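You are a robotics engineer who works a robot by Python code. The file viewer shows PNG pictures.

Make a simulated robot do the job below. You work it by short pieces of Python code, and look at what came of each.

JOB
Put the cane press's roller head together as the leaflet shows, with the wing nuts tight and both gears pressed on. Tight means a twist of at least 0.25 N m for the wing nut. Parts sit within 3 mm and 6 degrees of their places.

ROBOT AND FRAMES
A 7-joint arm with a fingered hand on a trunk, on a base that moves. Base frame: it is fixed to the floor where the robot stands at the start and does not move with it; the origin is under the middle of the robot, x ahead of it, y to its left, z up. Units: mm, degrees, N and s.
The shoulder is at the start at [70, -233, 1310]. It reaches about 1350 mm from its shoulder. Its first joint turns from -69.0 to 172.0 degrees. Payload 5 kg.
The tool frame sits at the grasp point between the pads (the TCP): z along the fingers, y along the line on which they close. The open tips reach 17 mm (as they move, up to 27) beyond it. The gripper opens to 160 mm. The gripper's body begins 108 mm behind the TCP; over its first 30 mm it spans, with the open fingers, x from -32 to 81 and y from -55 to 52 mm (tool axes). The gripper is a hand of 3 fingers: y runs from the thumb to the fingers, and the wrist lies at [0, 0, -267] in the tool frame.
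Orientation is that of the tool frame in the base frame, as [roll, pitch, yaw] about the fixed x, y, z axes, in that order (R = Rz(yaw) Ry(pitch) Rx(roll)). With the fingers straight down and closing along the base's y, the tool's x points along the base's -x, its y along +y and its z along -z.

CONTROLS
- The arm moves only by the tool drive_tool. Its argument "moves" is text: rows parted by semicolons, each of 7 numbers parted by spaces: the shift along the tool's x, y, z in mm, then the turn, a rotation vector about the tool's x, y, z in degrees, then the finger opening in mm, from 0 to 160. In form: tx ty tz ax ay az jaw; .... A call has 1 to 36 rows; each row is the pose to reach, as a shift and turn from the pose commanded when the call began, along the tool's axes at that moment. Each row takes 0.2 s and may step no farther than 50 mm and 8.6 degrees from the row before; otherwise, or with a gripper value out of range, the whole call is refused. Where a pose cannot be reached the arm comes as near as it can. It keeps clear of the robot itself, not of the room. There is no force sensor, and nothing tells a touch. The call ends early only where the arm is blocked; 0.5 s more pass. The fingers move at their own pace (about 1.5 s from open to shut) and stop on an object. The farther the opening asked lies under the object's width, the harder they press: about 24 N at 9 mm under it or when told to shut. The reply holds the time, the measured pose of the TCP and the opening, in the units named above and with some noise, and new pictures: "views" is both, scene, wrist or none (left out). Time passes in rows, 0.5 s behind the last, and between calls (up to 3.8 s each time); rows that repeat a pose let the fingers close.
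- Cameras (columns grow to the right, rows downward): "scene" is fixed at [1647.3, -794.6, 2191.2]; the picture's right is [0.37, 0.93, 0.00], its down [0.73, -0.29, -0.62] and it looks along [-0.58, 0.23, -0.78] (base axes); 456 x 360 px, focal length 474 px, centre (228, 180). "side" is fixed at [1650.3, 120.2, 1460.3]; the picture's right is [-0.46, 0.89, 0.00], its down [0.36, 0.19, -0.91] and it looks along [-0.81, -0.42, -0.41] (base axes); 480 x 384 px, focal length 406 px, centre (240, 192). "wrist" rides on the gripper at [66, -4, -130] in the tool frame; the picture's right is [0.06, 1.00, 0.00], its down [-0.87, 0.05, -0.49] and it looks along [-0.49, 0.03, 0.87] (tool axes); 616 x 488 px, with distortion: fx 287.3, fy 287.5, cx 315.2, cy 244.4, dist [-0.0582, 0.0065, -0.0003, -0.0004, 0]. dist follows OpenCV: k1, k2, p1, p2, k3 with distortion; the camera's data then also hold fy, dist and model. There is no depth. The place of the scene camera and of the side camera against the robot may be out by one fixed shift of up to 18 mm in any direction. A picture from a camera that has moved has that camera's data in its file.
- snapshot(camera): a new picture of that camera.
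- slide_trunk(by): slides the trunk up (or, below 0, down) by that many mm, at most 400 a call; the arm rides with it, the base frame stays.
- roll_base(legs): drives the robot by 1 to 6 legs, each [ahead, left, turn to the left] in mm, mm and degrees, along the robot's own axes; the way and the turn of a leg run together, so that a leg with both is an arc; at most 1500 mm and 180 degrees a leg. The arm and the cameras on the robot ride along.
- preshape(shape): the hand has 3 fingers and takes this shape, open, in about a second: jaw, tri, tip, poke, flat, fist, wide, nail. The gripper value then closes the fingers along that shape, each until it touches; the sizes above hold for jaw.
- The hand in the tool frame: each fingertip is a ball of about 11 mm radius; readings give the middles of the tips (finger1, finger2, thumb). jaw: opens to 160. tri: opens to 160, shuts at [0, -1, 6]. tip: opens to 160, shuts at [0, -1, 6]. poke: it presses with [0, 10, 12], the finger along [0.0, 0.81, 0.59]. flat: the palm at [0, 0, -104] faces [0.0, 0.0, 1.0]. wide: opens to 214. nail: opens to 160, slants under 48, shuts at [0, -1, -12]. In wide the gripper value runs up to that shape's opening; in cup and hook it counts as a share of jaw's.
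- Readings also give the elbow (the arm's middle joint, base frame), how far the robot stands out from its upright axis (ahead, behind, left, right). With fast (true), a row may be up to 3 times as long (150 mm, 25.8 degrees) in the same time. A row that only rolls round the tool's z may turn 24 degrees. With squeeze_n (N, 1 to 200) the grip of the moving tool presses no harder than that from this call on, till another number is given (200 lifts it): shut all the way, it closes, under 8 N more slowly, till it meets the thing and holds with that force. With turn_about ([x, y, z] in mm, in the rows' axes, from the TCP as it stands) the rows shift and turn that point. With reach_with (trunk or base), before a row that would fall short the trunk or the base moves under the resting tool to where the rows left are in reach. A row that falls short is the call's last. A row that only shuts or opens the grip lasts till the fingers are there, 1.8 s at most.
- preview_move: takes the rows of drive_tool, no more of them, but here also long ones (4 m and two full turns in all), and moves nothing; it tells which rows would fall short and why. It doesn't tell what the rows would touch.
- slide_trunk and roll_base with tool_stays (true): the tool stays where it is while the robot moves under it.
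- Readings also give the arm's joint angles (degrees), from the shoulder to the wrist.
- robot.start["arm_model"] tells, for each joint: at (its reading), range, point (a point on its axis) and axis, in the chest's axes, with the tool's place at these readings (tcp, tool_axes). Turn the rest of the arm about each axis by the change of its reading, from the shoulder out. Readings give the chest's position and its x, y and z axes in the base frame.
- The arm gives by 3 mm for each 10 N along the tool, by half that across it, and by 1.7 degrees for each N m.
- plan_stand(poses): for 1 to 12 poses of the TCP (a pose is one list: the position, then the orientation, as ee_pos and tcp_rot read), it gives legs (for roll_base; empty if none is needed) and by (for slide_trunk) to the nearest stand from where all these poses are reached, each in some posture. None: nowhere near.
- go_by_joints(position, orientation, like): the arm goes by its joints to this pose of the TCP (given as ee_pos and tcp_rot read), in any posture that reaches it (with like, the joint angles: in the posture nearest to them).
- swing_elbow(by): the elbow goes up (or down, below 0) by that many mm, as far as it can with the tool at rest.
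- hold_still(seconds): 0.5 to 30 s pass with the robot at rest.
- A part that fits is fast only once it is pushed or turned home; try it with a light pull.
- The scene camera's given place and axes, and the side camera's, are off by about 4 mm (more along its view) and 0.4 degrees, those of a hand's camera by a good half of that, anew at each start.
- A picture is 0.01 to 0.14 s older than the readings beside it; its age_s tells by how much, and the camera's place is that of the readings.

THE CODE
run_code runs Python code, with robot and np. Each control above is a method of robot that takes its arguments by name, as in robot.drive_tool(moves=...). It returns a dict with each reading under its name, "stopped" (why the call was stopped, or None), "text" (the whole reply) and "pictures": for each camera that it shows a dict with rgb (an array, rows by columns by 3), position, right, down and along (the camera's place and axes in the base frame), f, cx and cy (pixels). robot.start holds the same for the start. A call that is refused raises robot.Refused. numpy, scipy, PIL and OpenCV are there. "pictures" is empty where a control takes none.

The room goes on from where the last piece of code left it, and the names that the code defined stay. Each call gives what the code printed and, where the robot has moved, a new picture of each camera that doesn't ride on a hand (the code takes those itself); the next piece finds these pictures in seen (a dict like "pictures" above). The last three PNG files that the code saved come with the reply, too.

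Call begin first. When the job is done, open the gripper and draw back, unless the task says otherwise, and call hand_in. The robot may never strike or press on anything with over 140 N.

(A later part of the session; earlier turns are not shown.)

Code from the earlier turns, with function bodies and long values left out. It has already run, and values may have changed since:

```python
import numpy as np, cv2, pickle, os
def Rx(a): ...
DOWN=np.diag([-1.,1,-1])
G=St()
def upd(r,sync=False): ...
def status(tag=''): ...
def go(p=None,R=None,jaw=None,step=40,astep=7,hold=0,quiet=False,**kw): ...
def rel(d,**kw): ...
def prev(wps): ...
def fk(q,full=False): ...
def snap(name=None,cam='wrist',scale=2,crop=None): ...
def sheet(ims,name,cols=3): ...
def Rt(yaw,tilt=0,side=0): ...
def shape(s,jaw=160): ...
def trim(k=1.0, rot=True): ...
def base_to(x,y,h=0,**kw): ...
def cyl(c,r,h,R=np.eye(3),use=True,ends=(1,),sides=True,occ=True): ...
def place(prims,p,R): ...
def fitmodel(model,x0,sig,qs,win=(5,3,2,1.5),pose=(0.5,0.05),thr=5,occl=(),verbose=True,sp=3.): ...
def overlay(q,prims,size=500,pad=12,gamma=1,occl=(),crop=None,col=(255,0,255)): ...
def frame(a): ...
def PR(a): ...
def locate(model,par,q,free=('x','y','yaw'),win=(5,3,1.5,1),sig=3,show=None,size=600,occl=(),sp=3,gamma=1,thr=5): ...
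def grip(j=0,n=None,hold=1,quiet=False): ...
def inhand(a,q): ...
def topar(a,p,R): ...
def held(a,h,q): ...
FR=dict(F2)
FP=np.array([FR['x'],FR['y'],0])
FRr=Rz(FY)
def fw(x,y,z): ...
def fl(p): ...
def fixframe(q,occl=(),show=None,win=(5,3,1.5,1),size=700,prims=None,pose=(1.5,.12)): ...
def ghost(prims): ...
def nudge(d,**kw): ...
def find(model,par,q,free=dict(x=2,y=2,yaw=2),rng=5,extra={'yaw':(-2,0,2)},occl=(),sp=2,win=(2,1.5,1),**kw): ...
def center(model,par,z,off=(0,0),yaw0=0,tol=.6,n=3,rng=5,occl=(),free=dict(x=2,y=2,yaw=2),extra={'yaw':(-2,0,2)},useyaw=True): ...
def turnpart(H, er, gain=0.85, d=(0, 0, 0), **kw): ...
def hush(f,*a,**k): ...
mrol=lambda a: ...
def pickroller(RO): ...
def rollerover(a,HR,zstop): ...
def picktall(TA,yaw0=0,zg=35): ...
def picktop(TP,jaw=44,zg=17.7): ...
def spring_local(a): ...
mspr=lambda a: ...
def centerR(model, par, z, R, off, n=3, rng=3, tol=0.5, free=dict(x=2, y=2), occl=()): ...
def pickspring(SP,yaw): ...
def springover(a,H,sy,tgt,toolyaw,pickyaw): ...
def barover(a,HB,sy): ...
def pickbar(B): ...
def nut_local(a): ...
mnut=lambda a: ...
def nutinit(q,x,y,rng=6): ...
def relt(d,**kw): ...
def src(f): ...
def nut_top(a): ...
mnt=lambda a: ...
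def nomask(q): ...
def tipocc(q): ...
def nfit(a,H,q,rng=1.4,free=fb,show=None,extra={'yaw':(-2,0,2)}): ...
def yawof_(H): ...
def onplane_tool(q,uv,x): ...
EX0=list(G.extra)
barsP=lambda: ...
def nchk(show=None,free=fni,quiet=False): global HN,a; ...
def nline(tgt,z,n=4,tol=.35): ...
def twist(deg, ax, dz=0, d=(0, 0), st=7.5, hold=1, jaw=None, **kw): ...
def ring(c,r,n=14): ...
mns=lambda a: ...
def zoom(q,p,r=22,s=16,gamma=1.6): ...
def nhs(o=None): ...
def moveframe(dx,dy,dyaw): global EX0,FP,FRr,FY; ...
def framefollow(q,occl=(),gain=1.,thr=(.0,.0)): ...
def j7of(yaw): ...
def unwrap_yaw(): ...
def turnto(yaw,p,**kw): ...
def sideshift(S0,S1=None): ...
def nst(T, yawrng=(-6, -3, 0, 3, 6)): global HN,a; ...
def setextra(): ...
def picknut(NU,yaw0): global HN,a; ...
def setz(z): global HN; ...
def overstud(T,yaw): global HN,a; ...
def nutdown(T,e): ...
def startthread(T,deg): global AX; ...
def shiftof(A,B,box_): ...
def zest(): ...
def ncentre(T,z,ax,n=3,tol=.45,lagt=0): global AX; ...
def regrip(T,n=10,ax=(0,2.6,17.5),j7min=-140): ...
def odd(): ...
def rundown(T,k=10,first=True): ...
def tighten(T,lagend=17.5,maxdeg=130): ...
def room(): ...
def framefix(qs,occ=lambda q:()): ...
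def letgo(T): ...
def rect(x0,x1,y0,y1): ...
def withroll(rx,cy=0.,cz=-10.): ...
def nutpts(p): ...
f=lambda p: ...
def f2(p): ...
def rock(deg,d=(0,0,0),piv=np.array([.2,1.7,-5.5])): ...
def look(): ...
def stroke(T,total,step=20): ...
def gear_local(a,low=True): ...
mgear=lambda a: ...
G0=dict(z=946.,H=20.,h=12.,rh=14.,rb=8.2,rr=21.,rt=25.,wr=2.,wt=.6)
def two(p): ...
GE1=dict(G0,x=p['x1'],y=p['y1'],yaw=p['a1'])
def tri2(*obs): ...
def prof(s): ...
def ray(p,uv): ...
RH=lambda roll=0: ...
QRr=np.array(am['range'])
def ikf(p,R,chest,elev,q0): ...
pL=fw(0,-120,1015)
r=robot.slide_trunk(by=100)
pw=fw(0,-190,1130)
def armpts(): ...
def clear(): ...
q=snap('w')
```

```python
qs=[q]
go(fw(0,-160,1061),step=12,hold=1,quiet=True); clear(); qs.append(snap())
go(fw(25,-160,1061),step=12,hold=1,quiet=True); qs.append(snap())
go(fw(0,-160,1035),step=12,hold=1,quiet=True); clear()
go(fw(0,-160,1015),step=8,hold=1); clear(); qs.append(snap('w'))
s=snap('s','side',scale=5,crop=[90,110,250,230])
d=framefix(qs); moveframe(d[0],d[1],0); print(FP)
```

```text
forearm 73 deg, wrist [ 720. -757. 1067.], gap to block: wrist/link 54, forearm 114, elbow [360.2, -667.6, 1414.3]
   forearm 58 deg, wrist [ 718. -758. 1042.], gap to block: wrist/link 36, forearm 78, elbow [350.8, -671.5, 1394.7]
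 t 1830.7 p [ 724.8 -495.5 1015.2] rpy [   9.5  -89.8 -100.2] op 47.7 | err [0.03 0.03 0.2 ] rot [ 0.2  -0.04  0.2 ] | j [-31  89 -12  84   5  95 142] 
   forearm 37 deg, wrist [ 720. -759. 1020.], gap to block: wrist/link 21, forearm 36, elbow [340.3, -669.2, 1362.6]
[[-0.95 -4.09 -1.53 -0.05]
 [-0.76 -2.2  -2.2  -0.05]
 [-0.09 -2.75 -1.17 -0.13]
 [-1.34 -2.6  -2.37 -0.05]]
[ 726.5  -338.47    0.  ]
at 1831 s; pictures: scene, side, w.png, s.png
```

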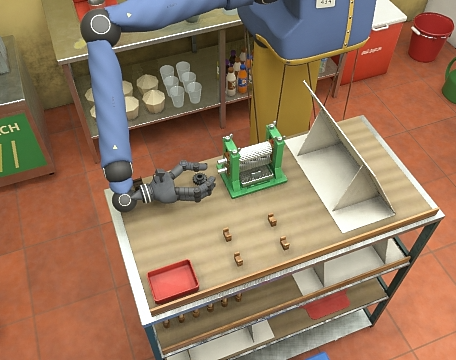

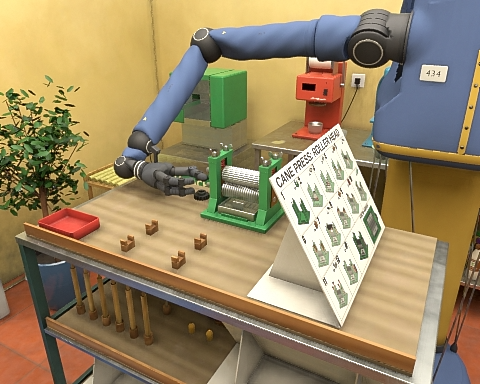

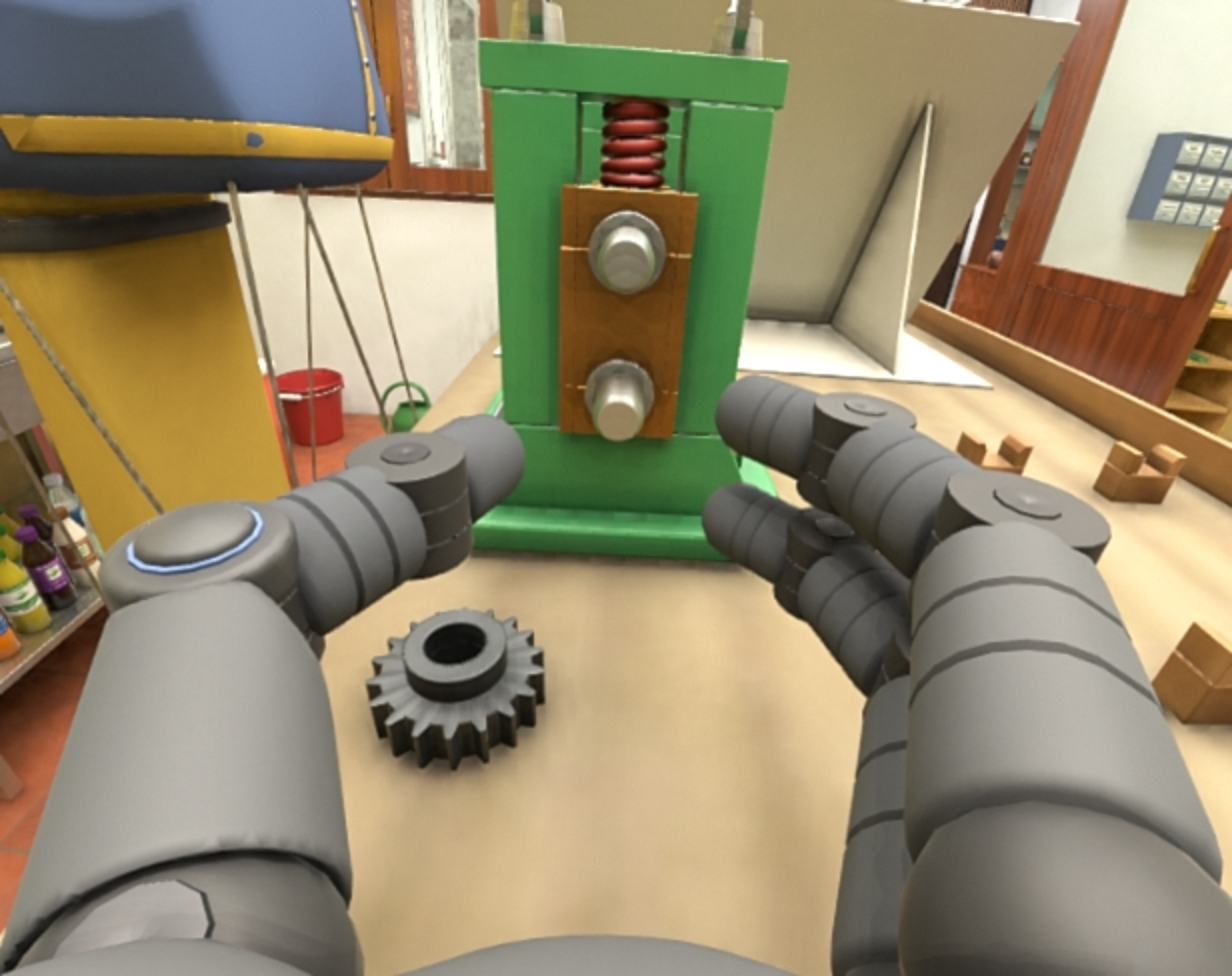

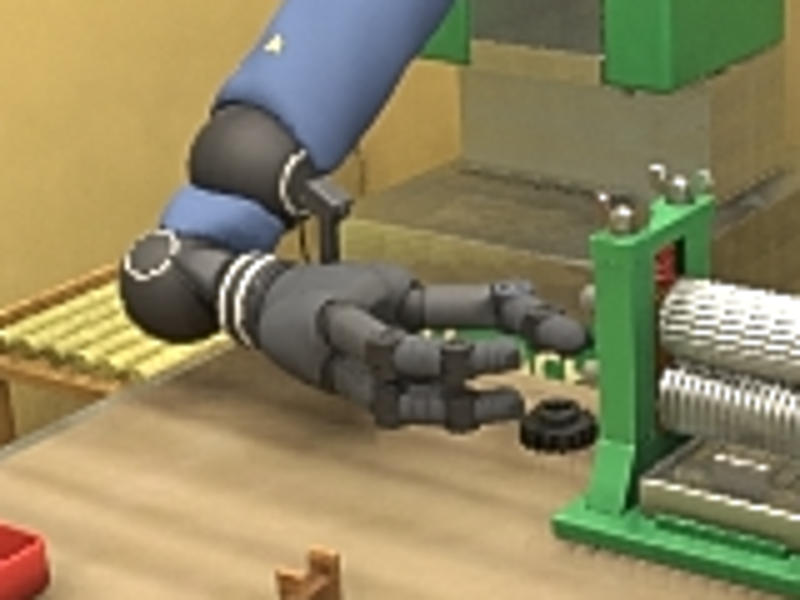

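```python
go(fw(0,-160,1075),step=12,hold=2); clear(); print(G.L['chest position'])
r=robot.slide_trunk(by=-60); upd(r,True); status(); clear()
for k in range(3):
    nudge([0,4,0],quiet=True,hold=3); nudge([0,-4,0],quiet=True,hold=3); clear()
status()
```

```text
t 1832.7 p [ 720.6 -500.5 1076.2] rpy [  0.4 -89.8 -91. ] op 47.7 | err [-3.38 -2.05  1.2 ] rot [ 0.2 -0.   0.3] | j [-19  95 -18  86 -44  97 100] 
   forearm 78 deg, wrist [ 717. -762. 1082.], gap to block: wrist/link 66, forearm 133, elbow [361.9, -666.7, 1418.8]
[251.2, 115.9, 1395.3]
 t 1834.0 p [ 723.1 -499.9 1018.6] rpy [  0.  -89.7 -90.7] op 47.7 | err [0. 0. 0.] rot [0. 0. 0.] | j [-19  95 -18  86 -44  97 100] 
   forearm 78 deg, wrist [ 716. -761. 1023.], gap to block: wrist/link 27, forearm 76, elbow [362.8, -670.1, 1362.9]
   forearm 76 deg, wrist [ 719. -760. 1022.], gap to block: wrist/link 28, forearm 74, elbow [360.3, -665.4, 1361.9]
   forearm 76 deg, wrist [ 719. -759. 1021.], gap to block: wrist/link 27, forearm 73, elbow [360.3, -666.3, 1356.7]
   forearm 77 deg, wrist [ 719. -759. 1021.], gap to block: wrist/link 27, forearm 73, elbow [361.1, -667.9, 1357.6]
 t 1840.0 p [ 724.5 -498.2 1016.5] rpy [  1.7 -89.7 -92.3] op 47.7 | err [ 1.4  1.7 -2.1] rot [-0.   -0.01  0.1 ] | j [-19  95 -17  86 -42  97 101]
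at 1840 s; pictures: scene, side
```

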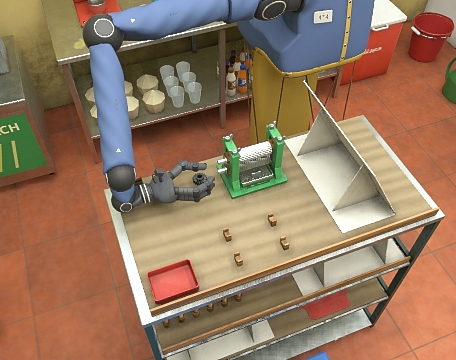

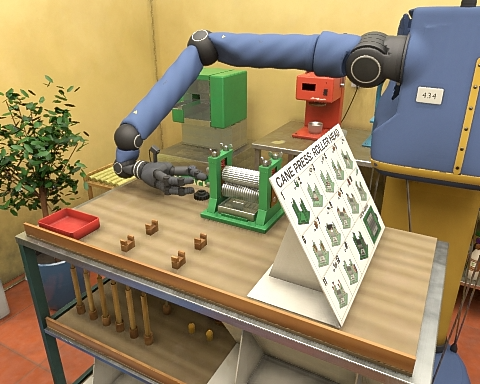

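```python
qs.append(snap())
RY=np.column_stack([[1,0,0],[0,0,1.],[0,-1,0]])   # local z -> frame -y
def shaft_local(a):
    return [cyl([0,0,a['L']/2],a['re'],a['L']/2,ends=(1,),sides=False,occ=False),cyl([0,0,(a['L']-1.5)/2],a['r'],(a['L']-1.5)/2,ends=(),sides=True),cyl([0,0,-1.7],a['rc'],1.7,ends=(1,),sides=False)]
def mshafts(a):
    return [m for k in '12' for m in place(shaft_local(a),fw(a['x'+k],a['y'+k],a['z'+k]),FRr@RY)]
SH=dict(L=24.,re=6.5,r=8.,rc=11.7,x1=0.,y1=-96.4,z1=1015.,x2=.3,y2=-95.7,z2=1061.)
os_=[hush(fixframe,q_,(),None,pose=(2.5,.15)) for q_ in qs]
SH,oq=fitmodel(mshafts,SH,dict(L=1,re=.5,r=.3,rc=.5,x1=1,y1=1,z1=1,x2=1,y2=1,z2=1),os_,win=(3,2,1.5,1),pose=(.15,.02),sp=1.2)
overlay(oq[3],frame(FR)+G.extra+mshafts(SH),950,crop=[220,0,410,290]).save('m.png'); overlay(oq[2],frame(FR)+G.extra+mshafts(SH),950,crop=[170,60,400,330]).save('w.png')
```

```text
{'L': 24.63, 're': 6.31, 'r': 7.81, 'rc': 12.11, 'x1': 0.43, 'y1': -95.62, 'z1': 1016.12, 'x2': 0.48, 'y2': -95.47, 'z2': 1061.85}
  n [136, 140, 142, 140, 140] med [0.19, 0.25, 0.21, 0.17, 0.19]
at 1840 s; pictures: m.png, w.png
```

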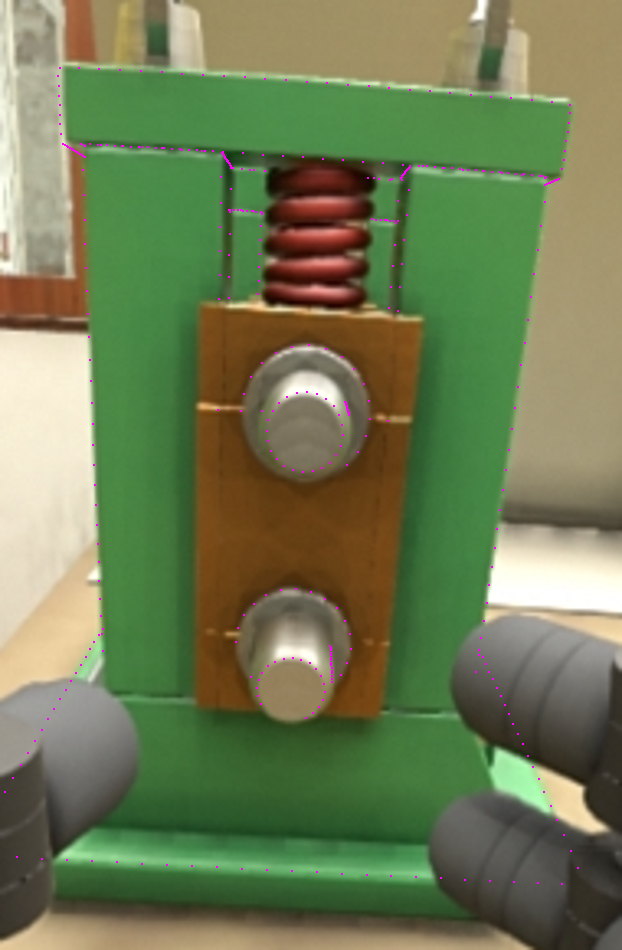

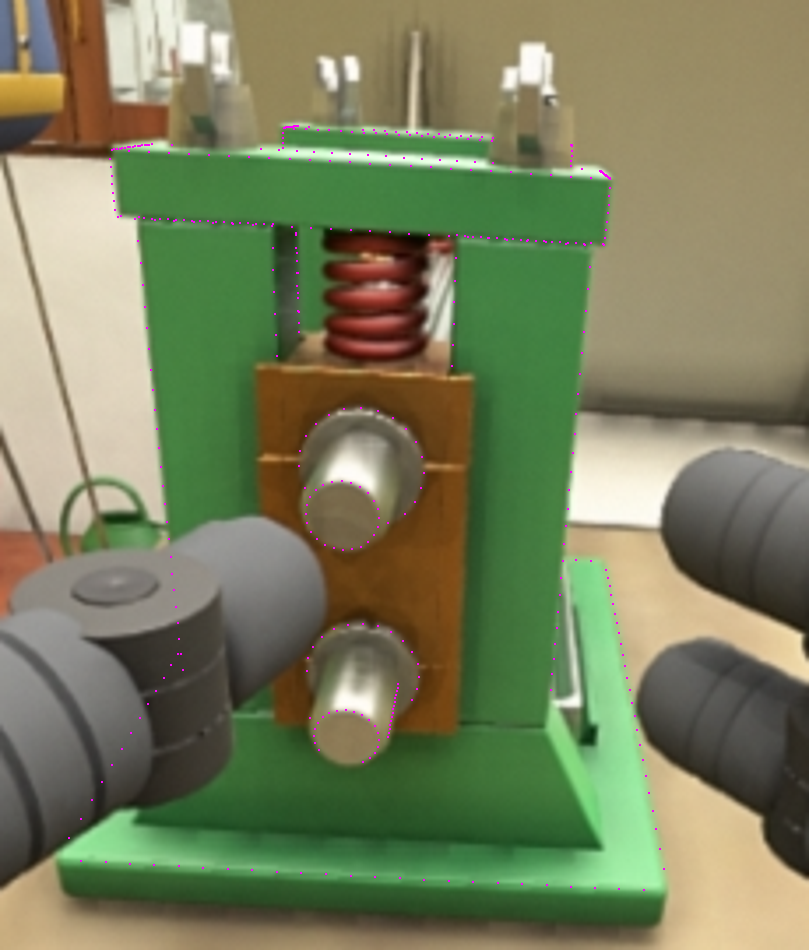

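```python
def setextra(): G.extra=EX0[:-6]+barsP()+[m for N in G.nuts for m in ghost(mnut(N))]+mshafts(SH)+G.gearsP
G.gearsP=[]; setextra()
def todown():
    go(fw(0,-190,max(1040,fl(G.cp)[2])),step=15,quiet=True); go(fw(0,-190,1130),step=20,quiet=True)
    go(fw(0,-200,1160),Rx(45)@Rt(-90),astep=6,quiet=True); go([715,-545,1190],Rt(-90),astep=6,quiet=True)
todown(); shape('nail'); grip(47.5); 
go([700,-560,1200],Rt(0),quiet=True); G.j0=G.L['joint angles'][6]
go([690,-545,1170],Rt(98),quiet=True); go([GE1['x']-.8,GE1['y']-12,1060],step=20,hold=1,quiet=True); trim(.9); status()
q=snap('w',scale=1.6); b=find(mgear,GE1,q,rng=5,extra={'yaw':(-2,0,2)},sp=1.5); GE1.update(b); overlay(q,mgear(b),500).save('m.png')
```

```text
grip t 1851.2 p [ 714.7 -544.3 1187.8] rpy [179.9   0.   90. ] op 48.5 | err [-0.3  0.7 -2.2] rot [ 0.  -0.1 -0. ] | j [ 11 126 -17 119 -69  28 116] 
   tips [[15.3, 33.2, -12.8], [-14.7, 34.2, -12.2], [-0.2, -35.8, -13.6]]
 t 1859.1 p [ 680.5 -514.7 1058.7] rpy [-179.9   -0.2  -82.2] op 48.5 | err [-0.98  0.53  0.08] rot [-0.04 -0.05 -0.07] | j [  5 127 -27 127 -52  17 -65] 
{'x': 681.88, 'y': -503.97, 'yaw': -1.89}
  n [147] med [0.18]
at 1859 s; pictures: scene, side, w.png, m.png
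```

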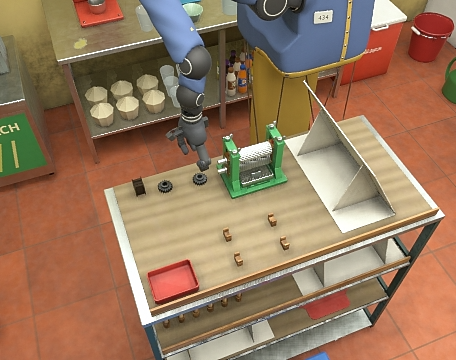

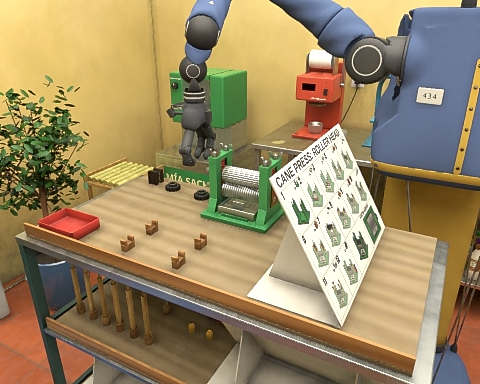

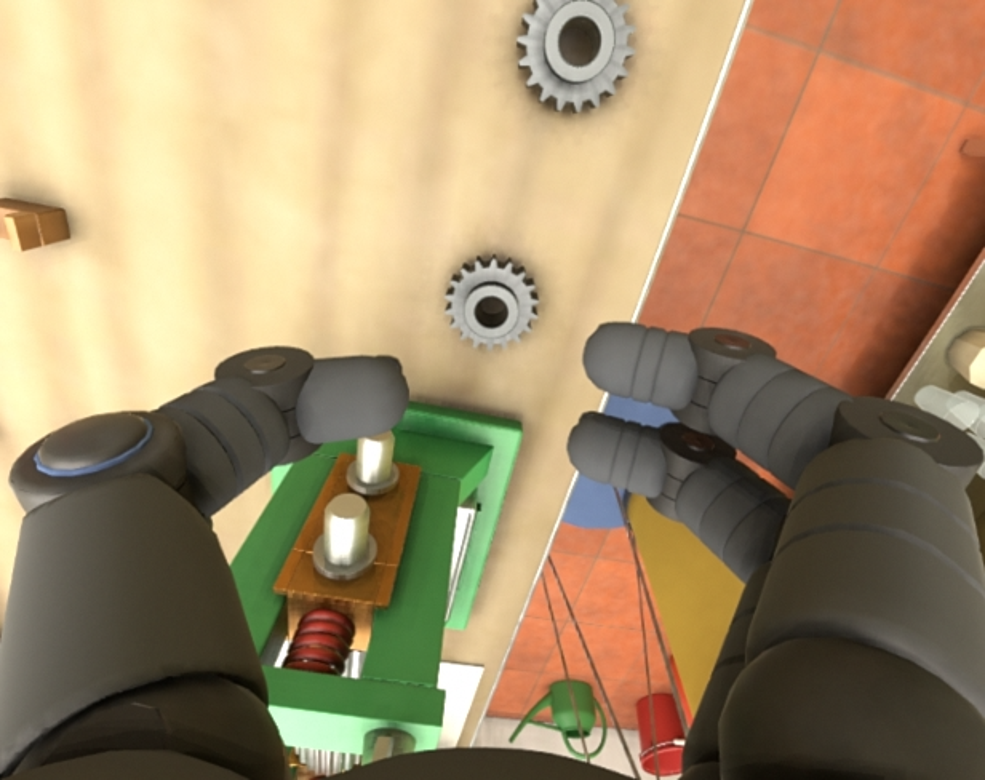

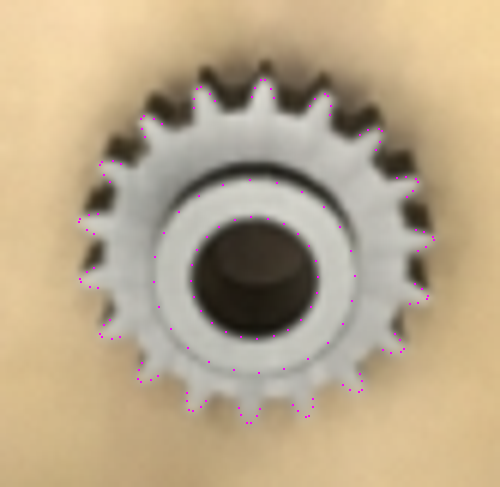

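```python
def overgear(GE,yaw0):
    go([GE['x'],GE['y'],985],step=15,hold=1,quiet=True)
    b,q=hush(center,mgear,GE,972,off=(0,1.7),yaw0=yaw0,n=2,rng=3.5)
    b,q=center(mgear,b,963,off=(0,1.7),yaw0=yaw0,n=4,rng=1.4,tol=.45)
    for z in (955,949,945.5):
        d=np.array([b['x'],b['y'],z])-q['R']@np.array([0,1.7,0])-q['P']; go(G.cp+d*[.7,.7,1],step=4,hold=1,quiet=True)
        q=snap(); b=hush(find,mgear,b,q,rng=1.4,extra={'yaw':(0,)},sp=1.5); print(inhand(b,q)[0].round(1),'dz',round(q['P'][2]-G.cp[2],1),round(b['x'],1),round(b['y'],1),round(b['yaw'],1))
    overlay(q,mgear(b),700,pad=40,gamma=.7).save('m.png'); return b,q
b,q=overgear(GE1,100)
```

```text
{'x': 682.39, 'y': -504.48, 'yaw': -1.98}
  n [146] med [0.18]
  centre off [-0.4  -0.22 -9.65] 0.19
{'x': 682.53, 'y': -504.91, 'yaw': -2.07}
  n [140] med [0.14]
  centre off [ 0.48 -0.62 -1.53] -0.46
{'x': 682.32, 'y': -504.83, 'yaw': -2.05}
  n [135] med [0.17]
  centre off [-0.38 -0.69 -0.35] 0.12
{'x': 681.05, 'y': -503.98, 'yaw': -2.06}
  n [134] med [0.17]
  centre off [ 0.17 -0.08 -0.4 ] 0.12
[-0.1  1.9  8.4] dz -1.9 681.8 -505.1 -1.8
[-1.   2.   4.3] dz -0.7 681.9 -503.6 -2.2
[-0.5  2.  -1.4] dz -1.6 681.6 -503.6 -1.9
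at 1866 s; pictures: scene, side, m.png
```

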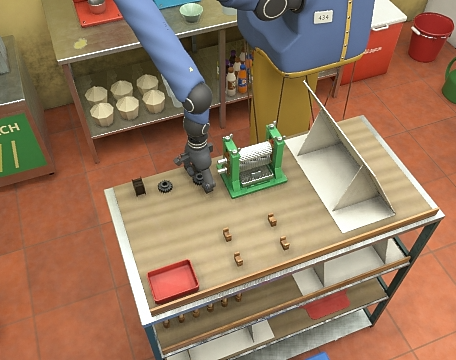

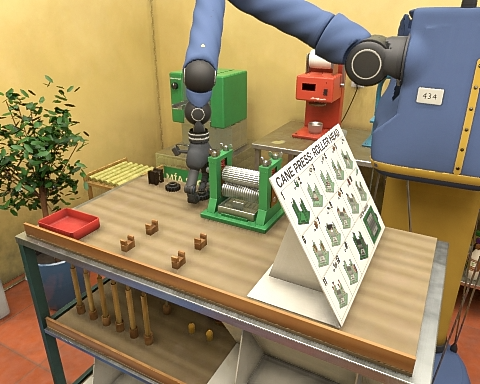

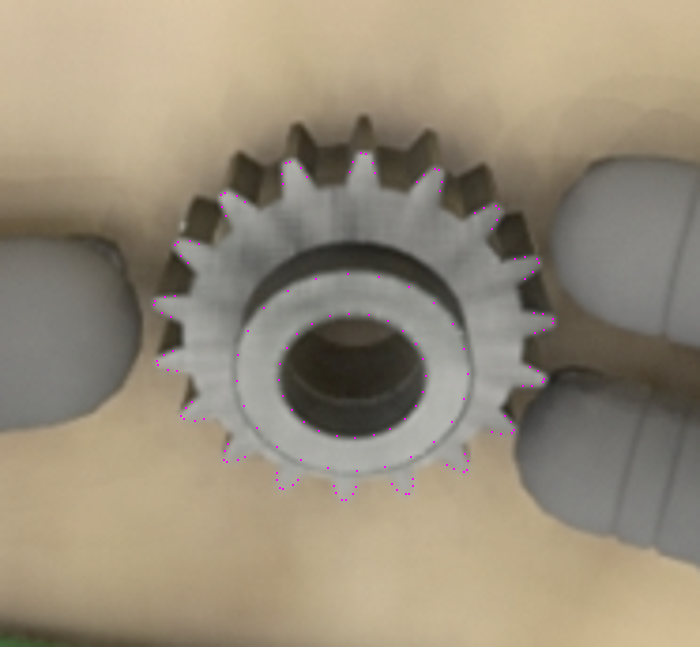

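```python
fg=dict(x=1.5,y=1.5,z=1,yaw=2,rx=2,ry=2)
def gfit(g,H,q,free=fg,rng=1.4,show=None):
    qq=nomask(q); oc=tipocc2(qq)
    g=hush(locate,mgear,held(g,H,q),qq,free=free,win=(3,2,1.5,1),occl=oc,sp=1.2); H=inhand(g,qq); M=DOWN@H[1]
    print('  gear in hand',H[0].round(1),'tilt',np.degrees([-M[1,2],M[0,2]]).round(1),'turn',round(yawof_(H),1),'op',q['op'],q['tips'].tolist())
    if show: overlay(qq,mgear(g),700,pad=30,gamma=.7,occl=oc).save(show)
    return g,H
def tipocc2(q): return [cyl(q['P']+q['R']@t,r,4,R=q['R'],use=False) for t,r in zip(np.array(q['tips'],float),(9.8,9.8,11.8))]
def closegear(b,q):
    d0=q['P'][2]-G.cp[2]
    for i in range(4):
        rel([0,0,-.9],quiet=True,hold=1); q=snap(); print(round(G.cp[2]+d0,1),q['P'][2].round(1),(q['P'][2]-G.cp[2]-d0).round(1))
        if G.cp[2]+d0<942.3: break
    b=hush(find,mgear,b,q,rng=1.4,extra={'yaw':(0,)},sp=1.5); H=inhand(b,q)
    grip(0,12,hold=3,quiet=True); q=snap(); b,H=gfit(b,H,q)
    rel([0,0,8],step=3,hold=3,quiet=True); q=snap(); b,H=gfit(b,H,q); print(b['z'])
    r=robot.hold_still(seconds=3); upd(r); q=snap(); b,H=gfit(b,H,q,show='m.png'); return b,H
g,HG=closegear(b,q)
```

```text
943.7 944.5 0.8
942.8 943.4 0.6
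941.9 942.8 0.9
  gear in hand [ 0.4  1.9 -4. ] tilt [-0.1 -0.3] turn -99.7 op 36.2 [[15.2, 29.0, -11.6], [-14.2, 28.1, -12.5], [0.2, -29.8, -13.0]]
  gear in hand [ 0.6  1.9 -4. ] tilt [ 0.1 -0. ] turn -99.7 op 36.1 [[15.2, 29.0, -11.6], [-14.2, 28.1, -12.5], [0.2, -29.8, -13.0]]
953.9715609156756
  gear in hand [ 0.6  1.9 -4.1] tilt [ 0.2 -0.1] turn -99.7 op 36.1 [[15.2, 29.0, -11.6], [-14.2, 28.1, -12.5], [0.2, -29.8, -13.0]]
at 1874 s; pictures: scene, side, m.png
```

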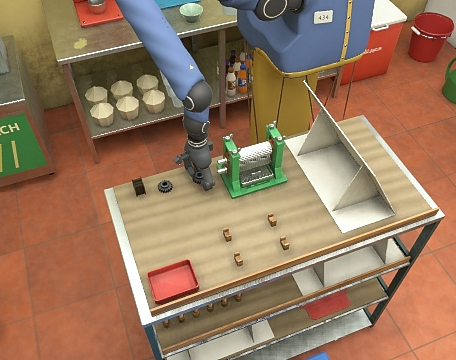

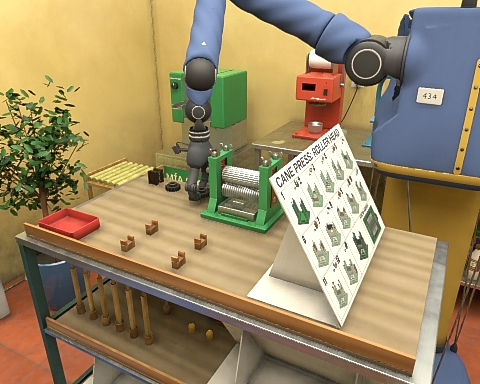

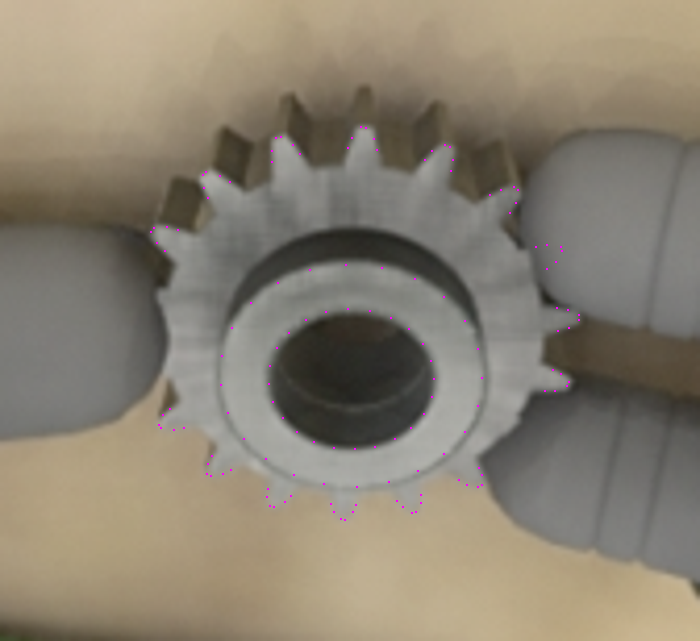

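```python
def tolevel(zs):
    global g,HG
    go([G.cp[0],min(G.cp[1],-520),1040],step=15,quiet=True); go([700,-570,1150],step=25,quiet=True)
    turnto(-90,[715,-560,1170])
    go(fw(0,-200,1150),Rx(45)@Rt(-90),astep=4,quiet=True); go(fw(0,-190,1120),RH(),astep=4,hold=1,quiet=True)
    q=snap(); g,HG=gfit(g,HG,q)
    go(fw(0,-165,1061),step=15,hold=1,quiet=True); clear()
    go(fw(0,-160,zs),step=10,hold=1); clear(); print(G.L['chest position'])
    q=snap('w',scale=1.6); g,HG=gfit(g,HG,q)
tolevel(1030)
```

```text
gear in hand [ 0.5  2.  -3.7] tilt [0.2 0.5] turn -99.4 op 36.1 [[15.2, 29.0, -11.6], [-14.2, 28.1, -12.5], [0.2, -29.8, -13.0]]
   forearm 80 deg, wrist [ 718. -766. 1068.], gap to block: wrist/link 57, forearm 123, elbow [364.3, -664.3, 1393.7]
 t 1892.2 p [ 724.7 -498.9 1028.8] rpy [  85.6  -89.9 -176.5] op 36.1 | err [ 0.72 -0.45 -1.2 ] rot [ 0.01 -0.1   0.  ] | j [-20  96 -16  86 -50  97  95] 
   forearm 81 deg, wrist [ 719. -761. 1037.], gap to block: wrist/link 35, forearm 91, elbow [365.8, -664.9, 1366.3]
[251.1, 116.9, 1336.8]
  gear in hand [ 0.3  2.  -3.6] tilt [0.3 0.2] turn -99.4 op 36.1 [[15.2, 29.0, -11.6], [-14.2, 28.1, -12.5], [0.2, -29.8, -13.0]]
at 1892 s; pictures: scene, side, w.png
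```

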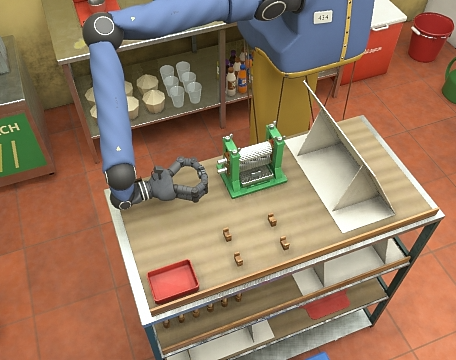

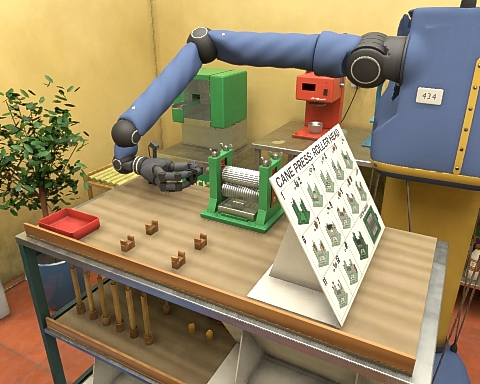

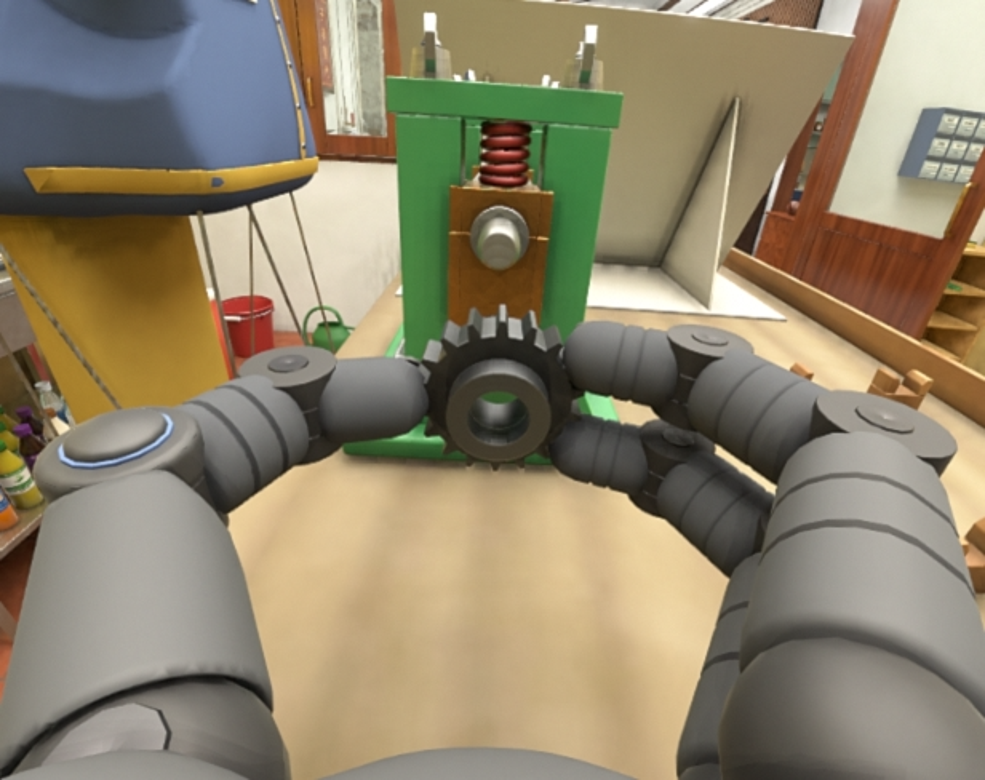

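```python
def Hpar(H): return topar(G0,H[0],DOWN@H[1])
def parH(p): c,R=PR(p); return c,DOWN.T@R
def gworld(H,q): return place(gear_local(G0),q['P']+q['R']@H[0],q['R']@H[1])
fh=dict(x=.8,y=.8,z=.6,yaw=1.5,rx=1,ry=1)
def gchk(show=None,free=fh,win=(2.5,1.5,1)):
    global HG
    q=snap(); qq=nomask(q); oc=tipocc2(qq)
    p_=hush(locate,lambda p:gworld(parH(p),qq),Hpar(HG),qq,free=free,win=win,occl=oc,sp=1.2); HG=parH(p_)
    o=hush(fixframe,q,ghost(gworld(HG,q)),None,pose=(2.5,.15)); G.o=o; G.q=q
    e=fl(o['P']+o['R']@HG[0]); M=FRr.T@o['R']@HG[1]; ax=M[:,2]; er=np.degrees([-ax[2],0,ax[0]]); G.spin=(np.degrees(np.arctan2(M[0,0],M[2,0]))+10)%20-10
    G.err=FRr.T@(q['P']-G.cp)
    print(f"  gear {e.round(1)} tilt {er[[0,2]].round(1)} spin {G.spin:.1f} | hand {HG[0].round(1)} {p_['rx']:.1f} {p_['ry']:.1f} op {q['op']} | give {G.err.round(1)} tips z {q['tips'][:,2].tolist()}")
    if show:
        G.im=overlay(o,frame(FR)+G.extra+gworld(HG,o),600,crop=[215,90,415,320],gamma=.75,occl=tipocc2(o))
        if show is not True: G.im.save(show)
    return e,er
def gline(tx,tz,y,n=4,tol=.4,spin=None):
    for i in range(n):
        e,er=gchk(); d=np.array([tx-e[0],y-e[1],tz-e[2]]); ds=0 if spin is None else (G.spin-spin+10)%20-10
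        if max(abs(d[0]),abs(d[2]))<tol and np.abs(er).max()<.8 and abs(d[1])<1.2 and abs(ds)<1 or i==n-1: break
        turnpart(HG,er*(np.abs(er)>.45)+[0,ds,0],gain=.8,d=d*[.75,1,.75],quiet=True,step=6)
    return e,er
TX,TZ=SH['x1'],SH['z1']
e,er=gline(TX,TZ,-145,n=2); clear(); e,er=gline(TX,TZ,-124.5,n=6); clear(); gchk('m.png')
```

```text
gear [   2.5 -163.8 1031.6] tilt [ 0.2 -0.1] spin -0.7 | hand [ 0.2  2.  -3.5] -0.2 0.1 op 36.1 | give [ 0.3  0.4 -1.4] tips z [-11.6, -12.5, -13.0]
  gear [   1.5 -145.2 1019.1] tilt [-0. -0.] spin -0.7 | hand [ 0.1  2.  -3.4] -0.1 -0.0 op 36.1 | give [-0.5 -0.4 -1.9] tips z [-11.6, -12.5, -13.0]
   forearm 84 deg, wrist [ 717. -743. 1024.], gap to block: wrist/link 18, forearm 78, elbow [357.6, -667.8, 1348.0]
  gear [   1.5 -145.2 1019. ] tilt [-0.1 -0. ] spin -0.7 | hand [ 0.1  2.  -3.4] -0.0 -0.0 op 36.1 | give [-0.5 -0.4 -1.9] tips z [-11.6, -12.5, -13.0]
  gear [   0.2 -125.  1016.4] tilt [ 0.2 -0. ] spin -0.6 | hand [ 0.1  2.  -3.3] -0.2 -0.1 op 36.1 | give [ 0.3 -0.1 -2.5] tips z [-11.6, -12.5, -13.0]
   forearm 88 deg, wrist [ 716. -722. 1021.], gap to block: wrist/link 11, forearm 77, elbow [350.5, -669.8, 1326.3]
  gear [   0.2 -125.  1016.4] tilt [0.2 0. ] spin -0.6 | hand [ 0.1  2.  -3.3] -0.2 -0.1 op 36.1 | give [ 0.3 -0.1 -2.5] tips z [-11.6, -12.5, -13.0]
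at 1895 s; pictures: scene, side, m.png
```

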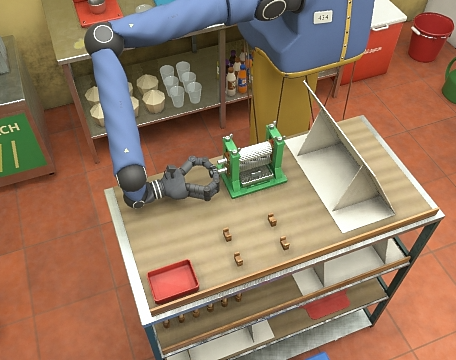

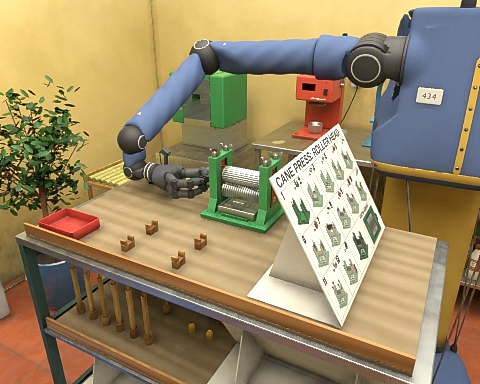

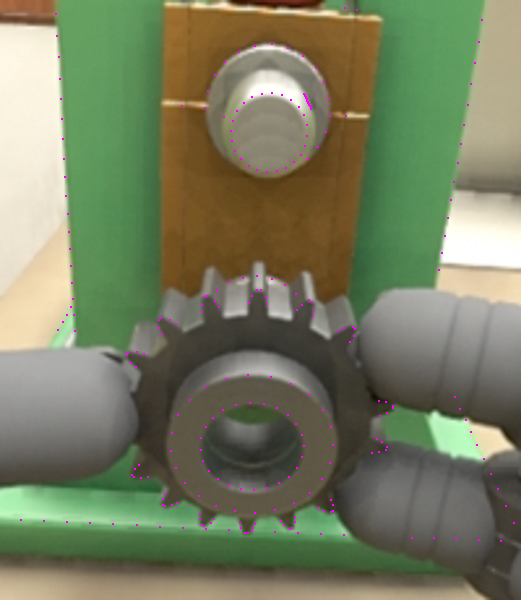

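```python
def gpush(tx,tz,e,ys,lim=2.0,gain=.5):
    ims=[]; z0=HG[0][2]; g0=G.err[1]
    for y in ys:
        nudge([gain*(tx-e[0]),min(y-e[1],2.6),gain*(tz-e[2])],step=3,hold=1,quiet=True)
        e,er=gchk(True); ims.append(G.im.resize((348,400)))
        if g0-G.err[1]>lim or z0-HG[0][2]>1.5 or np.abs(er).max()>3.5: print('resists'); break
    sheet(ims[-8:],'m.png',4); return e,er
e,er=gpush(TX,TZ,e,np.arange(-122.5,-95,2.)); clear()
```

```text
gear [   0.3 -121.7 1016.5] tilt [0.1 0.2] spin -0.5 | hand [ 0.1  2.  -3.3] -0.0 -0.1 op 36.1 | give [ 0.1  0.3 -2.2] tips z [-11.6, -12.5, -13.0]
  gear [   0.9 -121.7 1016.5] tilt [0.1 0.2] spin -0.5 | hand [ 0.   2.  -3.3] 0.0 -0.1 op 36.1 | give [ 0.5 -0.8 -2.1] tips z [-11.6, -12.5, -13.0]
  gear [   0.7 -119.  1016.3] tilt [-0.   0.2] spin -0.5 | hand [ 0.   2.  -3.3] 0.1 -0.1 op 36.1 | give [ 0.8 -1.  -1.6] tips z [-11.6, -12.5, -13.0]
  gear [   0.8 -116.6 1016. ] tilt [-0.3  0.3] spin -0.7 | hand [-0.1  2.  -3.4] 0.3 -0.1 op 36.1 | give [ 1.3 -0.1 -1.8] tips z [-11.5, -12.5, -13.0]
  gear [   0.3 -115.6 1016.2] tilt [-1.2  0.5] spin -0.8 | hand [-0.3  1.9 -3.7] 1.4 -0.2 op 36.3 | give [ 0.6 -1.7 -1.4] tips z [-11.5, -12.5, -13.6]
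  gear [  -0.1 -113.8 1016.1] tilt [-2.3  1.1] spin -0.8 | hand [-0.5  1.7 -3.9] 2.4 -0.6 op 36.5 | give [ 0.9 -2.6 -1.4] tips z [-11.5, -12.5, -13.6]
resists
   forearm 85 deg, wrist [ 717. -710. 1020.], gap to block: wrist/link 11, forearm 78, elbow [345.4, -667.9, 1308.5]
at 1899 s; pictures: scene, side, m.png
```

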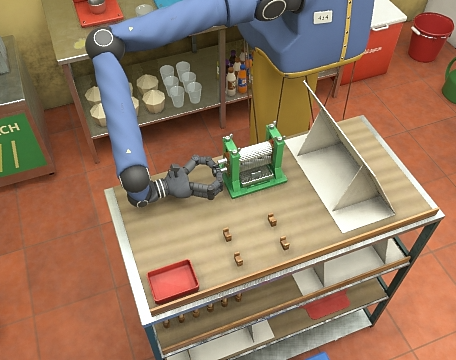

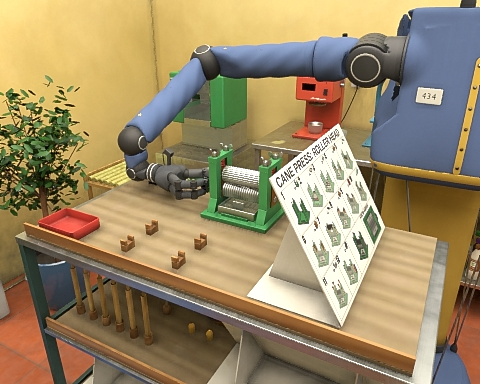

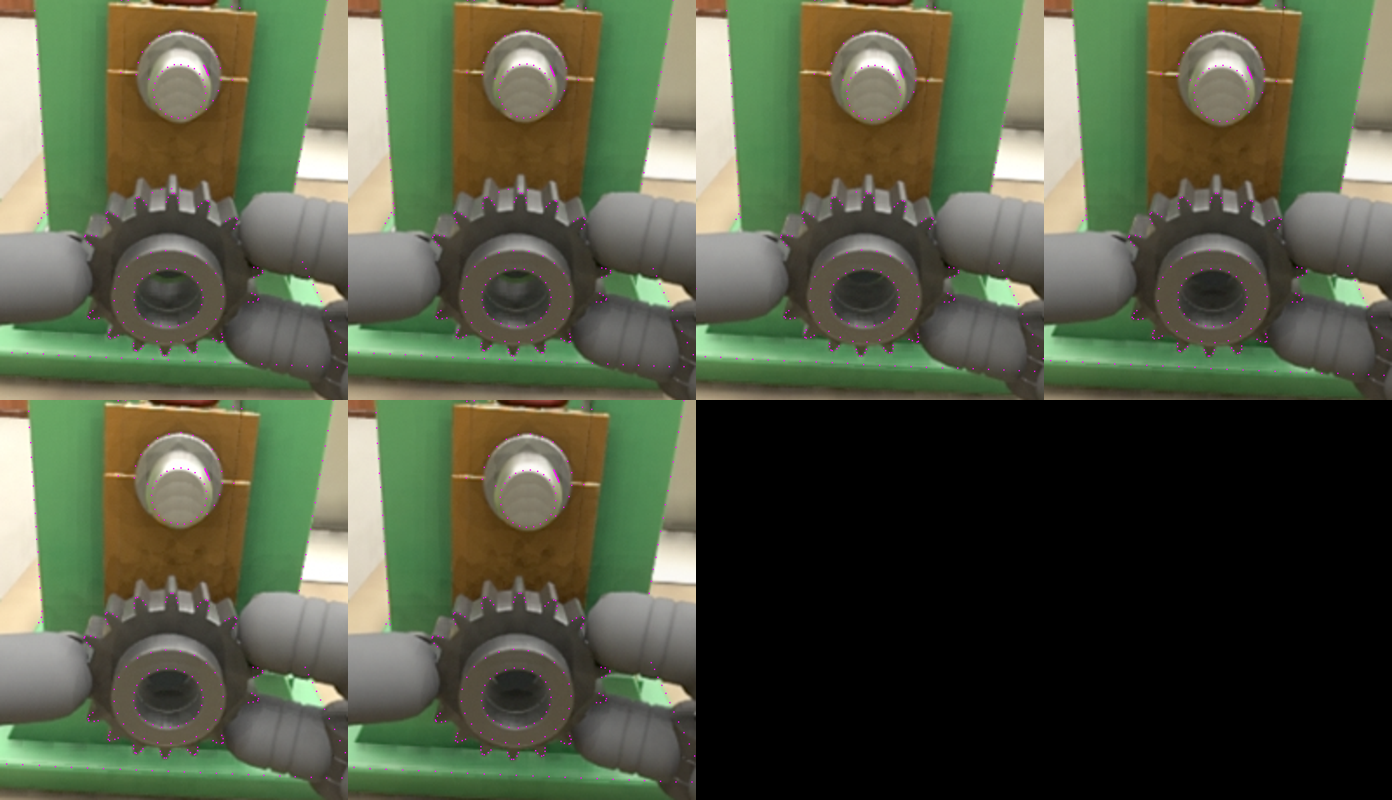

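```python
grip(0,20,hold=2,quiet=True); e,er=gchk(); ims=[]
for k in range(5):
    nudge([.4*(TX-e[0]),1.5,0 if k else -.4],step=3,hold=1,quiet=True)
    e,er=gchk(True); ims.append(G.im.resize((435,500)))
    if np.abs(er).max()>4.5 or G.err[1]<-7 or HG[0][2]<-6.5: print('stop'); break
sheet(ims,'m.png',3)
```

```text
gear [   0.1 -113.8 1016.3] tilt [-3.   1.6] spin -1.2 | hand [-0.4  1.8 -4.2] 3.3 -1.0 op 35.5 | give [ 1.  -2.2 -1.4] tips z [-11.5, -12.5, -14.8]
  gear [   0.  -110.3 1015.8] tilt [-2.5  1.6] spin -0.9 | hand [-0.4  1.7 -4.1] 2.8 -0.9 op 35.5 | give [ 0.4 -0.3 -1.9] tips z [-11.5, -12.5, -14.6]
  gear [  -0.  -109.4 1015.8] tilt [-1.9  1.6] spin -0.9 | hand [-0.2  1.8 -4. ] 2.2 -1.1 op 35.0 | give [-0.1 -0.2 -1.1] tips z [-10.6, -12.5, -14.6]
  gear [   0.5 -108.4 1015.5] tilt [-1.5  1.5] spin -0.9 | hand [-0.2  1.8 -4. ] 1.8 -1.0 op 35.0 | give [ 0.7 -1.2 -2. ] tips z [-11.9, -12.5, -14.6]
  gear [   0.9 -106.5 1015.4] tilt [-1.5  1.4] spin -0.9 | hand [-0.2  1.7 -4. ] 1.8 -1.1 op 35.0 | give [ 1.7 -0.1 -2.2] tips z [-11.9, -12.5, -14.6]
  gear [   0.8 -105.5 1015.7] tilt [-1.4  1.6] spin -0.9 | hand [-0.2  1.6 -4. ] 1.7 -1.2 op 35.0 | give [ 1.5 -1.5 -2. ] tips z [-11.9, -12.5, -14.6]
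at 1902 s; pictures: scene, side, m.png
```

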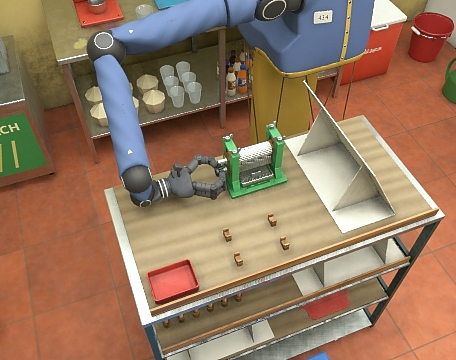

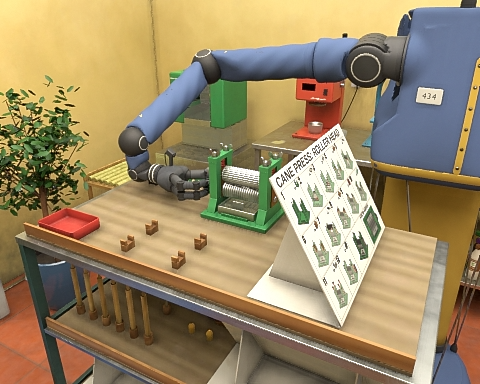

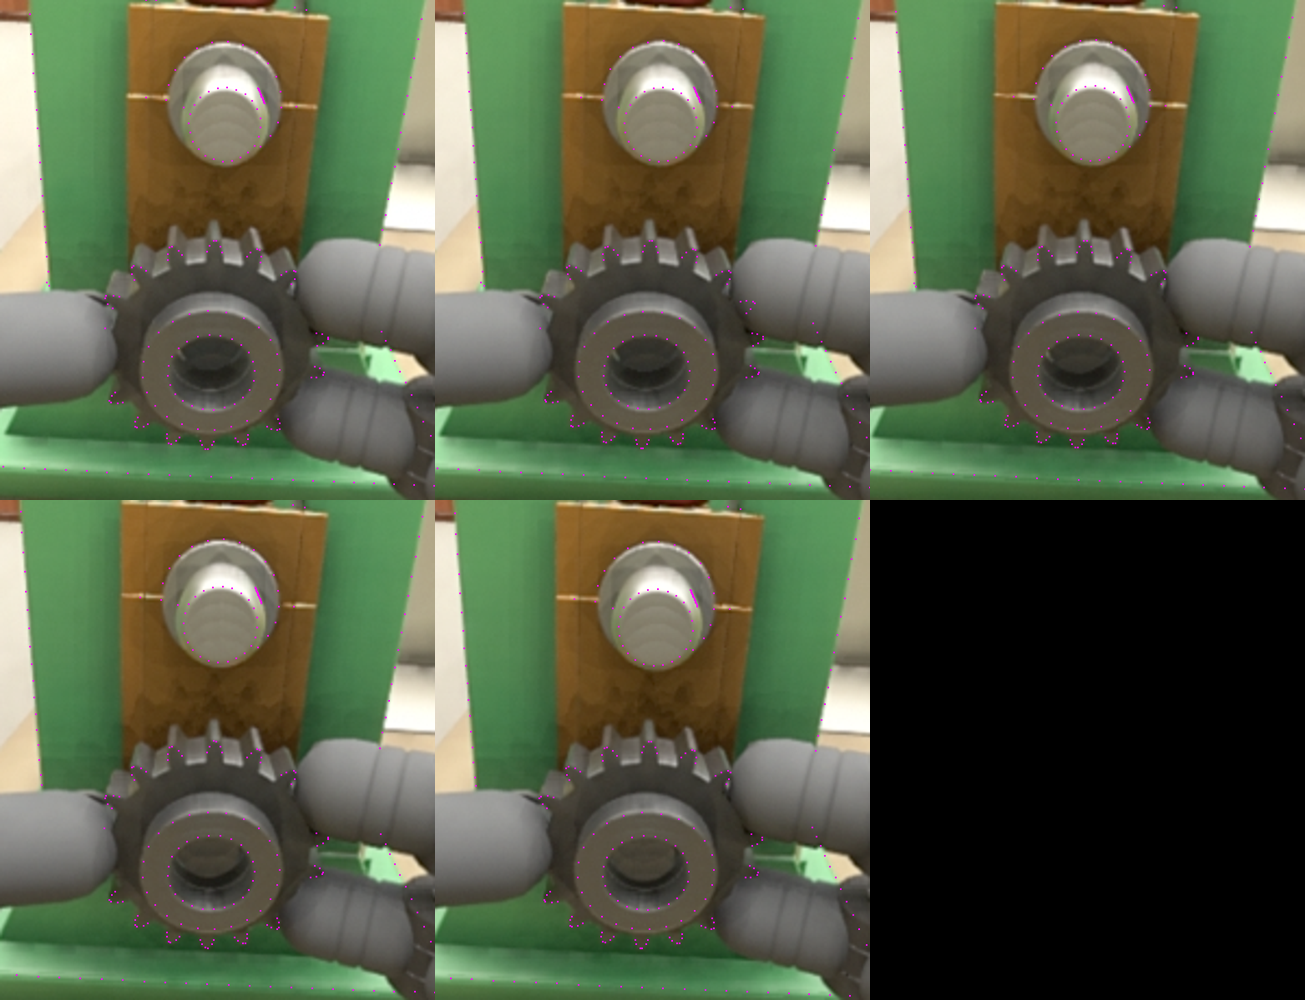

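```python
TZ=1015.5; ims=[]
for k in range(9):
    nudge([.3*(TX-e[0]),1.5,.3*(TZ-e[2])],step=3,hold=1,quiet=True)
    e,er=gchk(True); ims.append(G.im.resize((348,400)))
    if np.abs(er).max()>4.5 or G.err[1]<-5.5 or HG[0][2]<-6.5: print('stop'); break
sheet(ims[-8:],'m.png',4); clear()
```

```text
gear [   0.3 -103.7 1015.4] tilt [-1.6  1.6] spin -0.8 | hand [-0.3  1.6 -3.8] 1.9 -1.3 op 35.0 | give [ 1.4  0.4 -1.5] tips z [-11.9, -12.5, -14.6]
  gear [   0.2 -101.5 1014.7] tilt [-1.3  1.7] spin -0.9 | hand [-0.4  1.7 -3.8] 1.8 -1.3 op 35.0 | give [ 1.  -0.7 -2.4] tips z [-11.9, -12.5, -14.6]
  gear [  -0.1 -100.4 1015.5] tilt [-0.9  1.7] spin -0.9 | hand [-0.3  1.6 -3.7] 1.3 -1.4 op 35.0 | give [ 0.5 -0.3 -2. ] tips z [-11.9, -12.5, -14.6]
  gear [   0.2  -98.5 1015.5] tilt [-0.6  1.6] spin -0.8 | hand [-0.3  1.6 -3.6] 1.0 -1.4 op 35.0 | give [ 1.5 -0.4 -1.5] tips z [-11.9, -12.5, -14.6]
  gear [   0.5  -97.6 1015.5] tilt [-0.6  1.6] spin -0.9 | hand [-0.2  1.6 -3.6] 1.0 -1.4 op 35.0 | give [ 0.5 -1.7 -1.8] tips z [-11.9, -12.5, -14.6]
  gear [  -0.2  -95.2 1015.4] tilt [-0.6  1.4] spin -0.7 | hand [-0.3  1.5 -3.6] 0.9 -1.1 op 34.8 | give [ 1.3 -0.8 -2. ] tips z [-11.9, -11.4, -12.7]
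  gear [  -0.2  -95.1 1015.2] tilt [-0.4  0.7] spin -0.5 | hand [-0.5  1.2 -3.5] 0.6 -0.6 op 34.8 | give [ 0.5 -2.1 -1.9] tips z [-11.9, -11.4, -12.7]
  gear [   0.1  -94.9 1015.2] tilt [-0.3  0.5] spin -0.7 | hand [-0.5  1.2 -3.5] 0.6 -0.4 op 34.9 | give [ 0.6 -3.2 -1.8] tips z [-11.9, -11.4, -12.7]
  gear [   0.5  -94.6 1015.2] tilt [-0.4  0.2] spin -0.9 | hand [-0.6  1.2 -3.7] 0.6 -0.1 op 35.4 | give [ 1.3 -4.8 -2.1] tips z [-12.0, -11.4, -12.7]
   forearm 81 deg, wrist [ 717. -690. 1018.], gap to block: wrist/link 11, forearm 77, elbow [331.5, -664.3, 1267.7]
at 1907 s; pictures: scene, side, m.png
```

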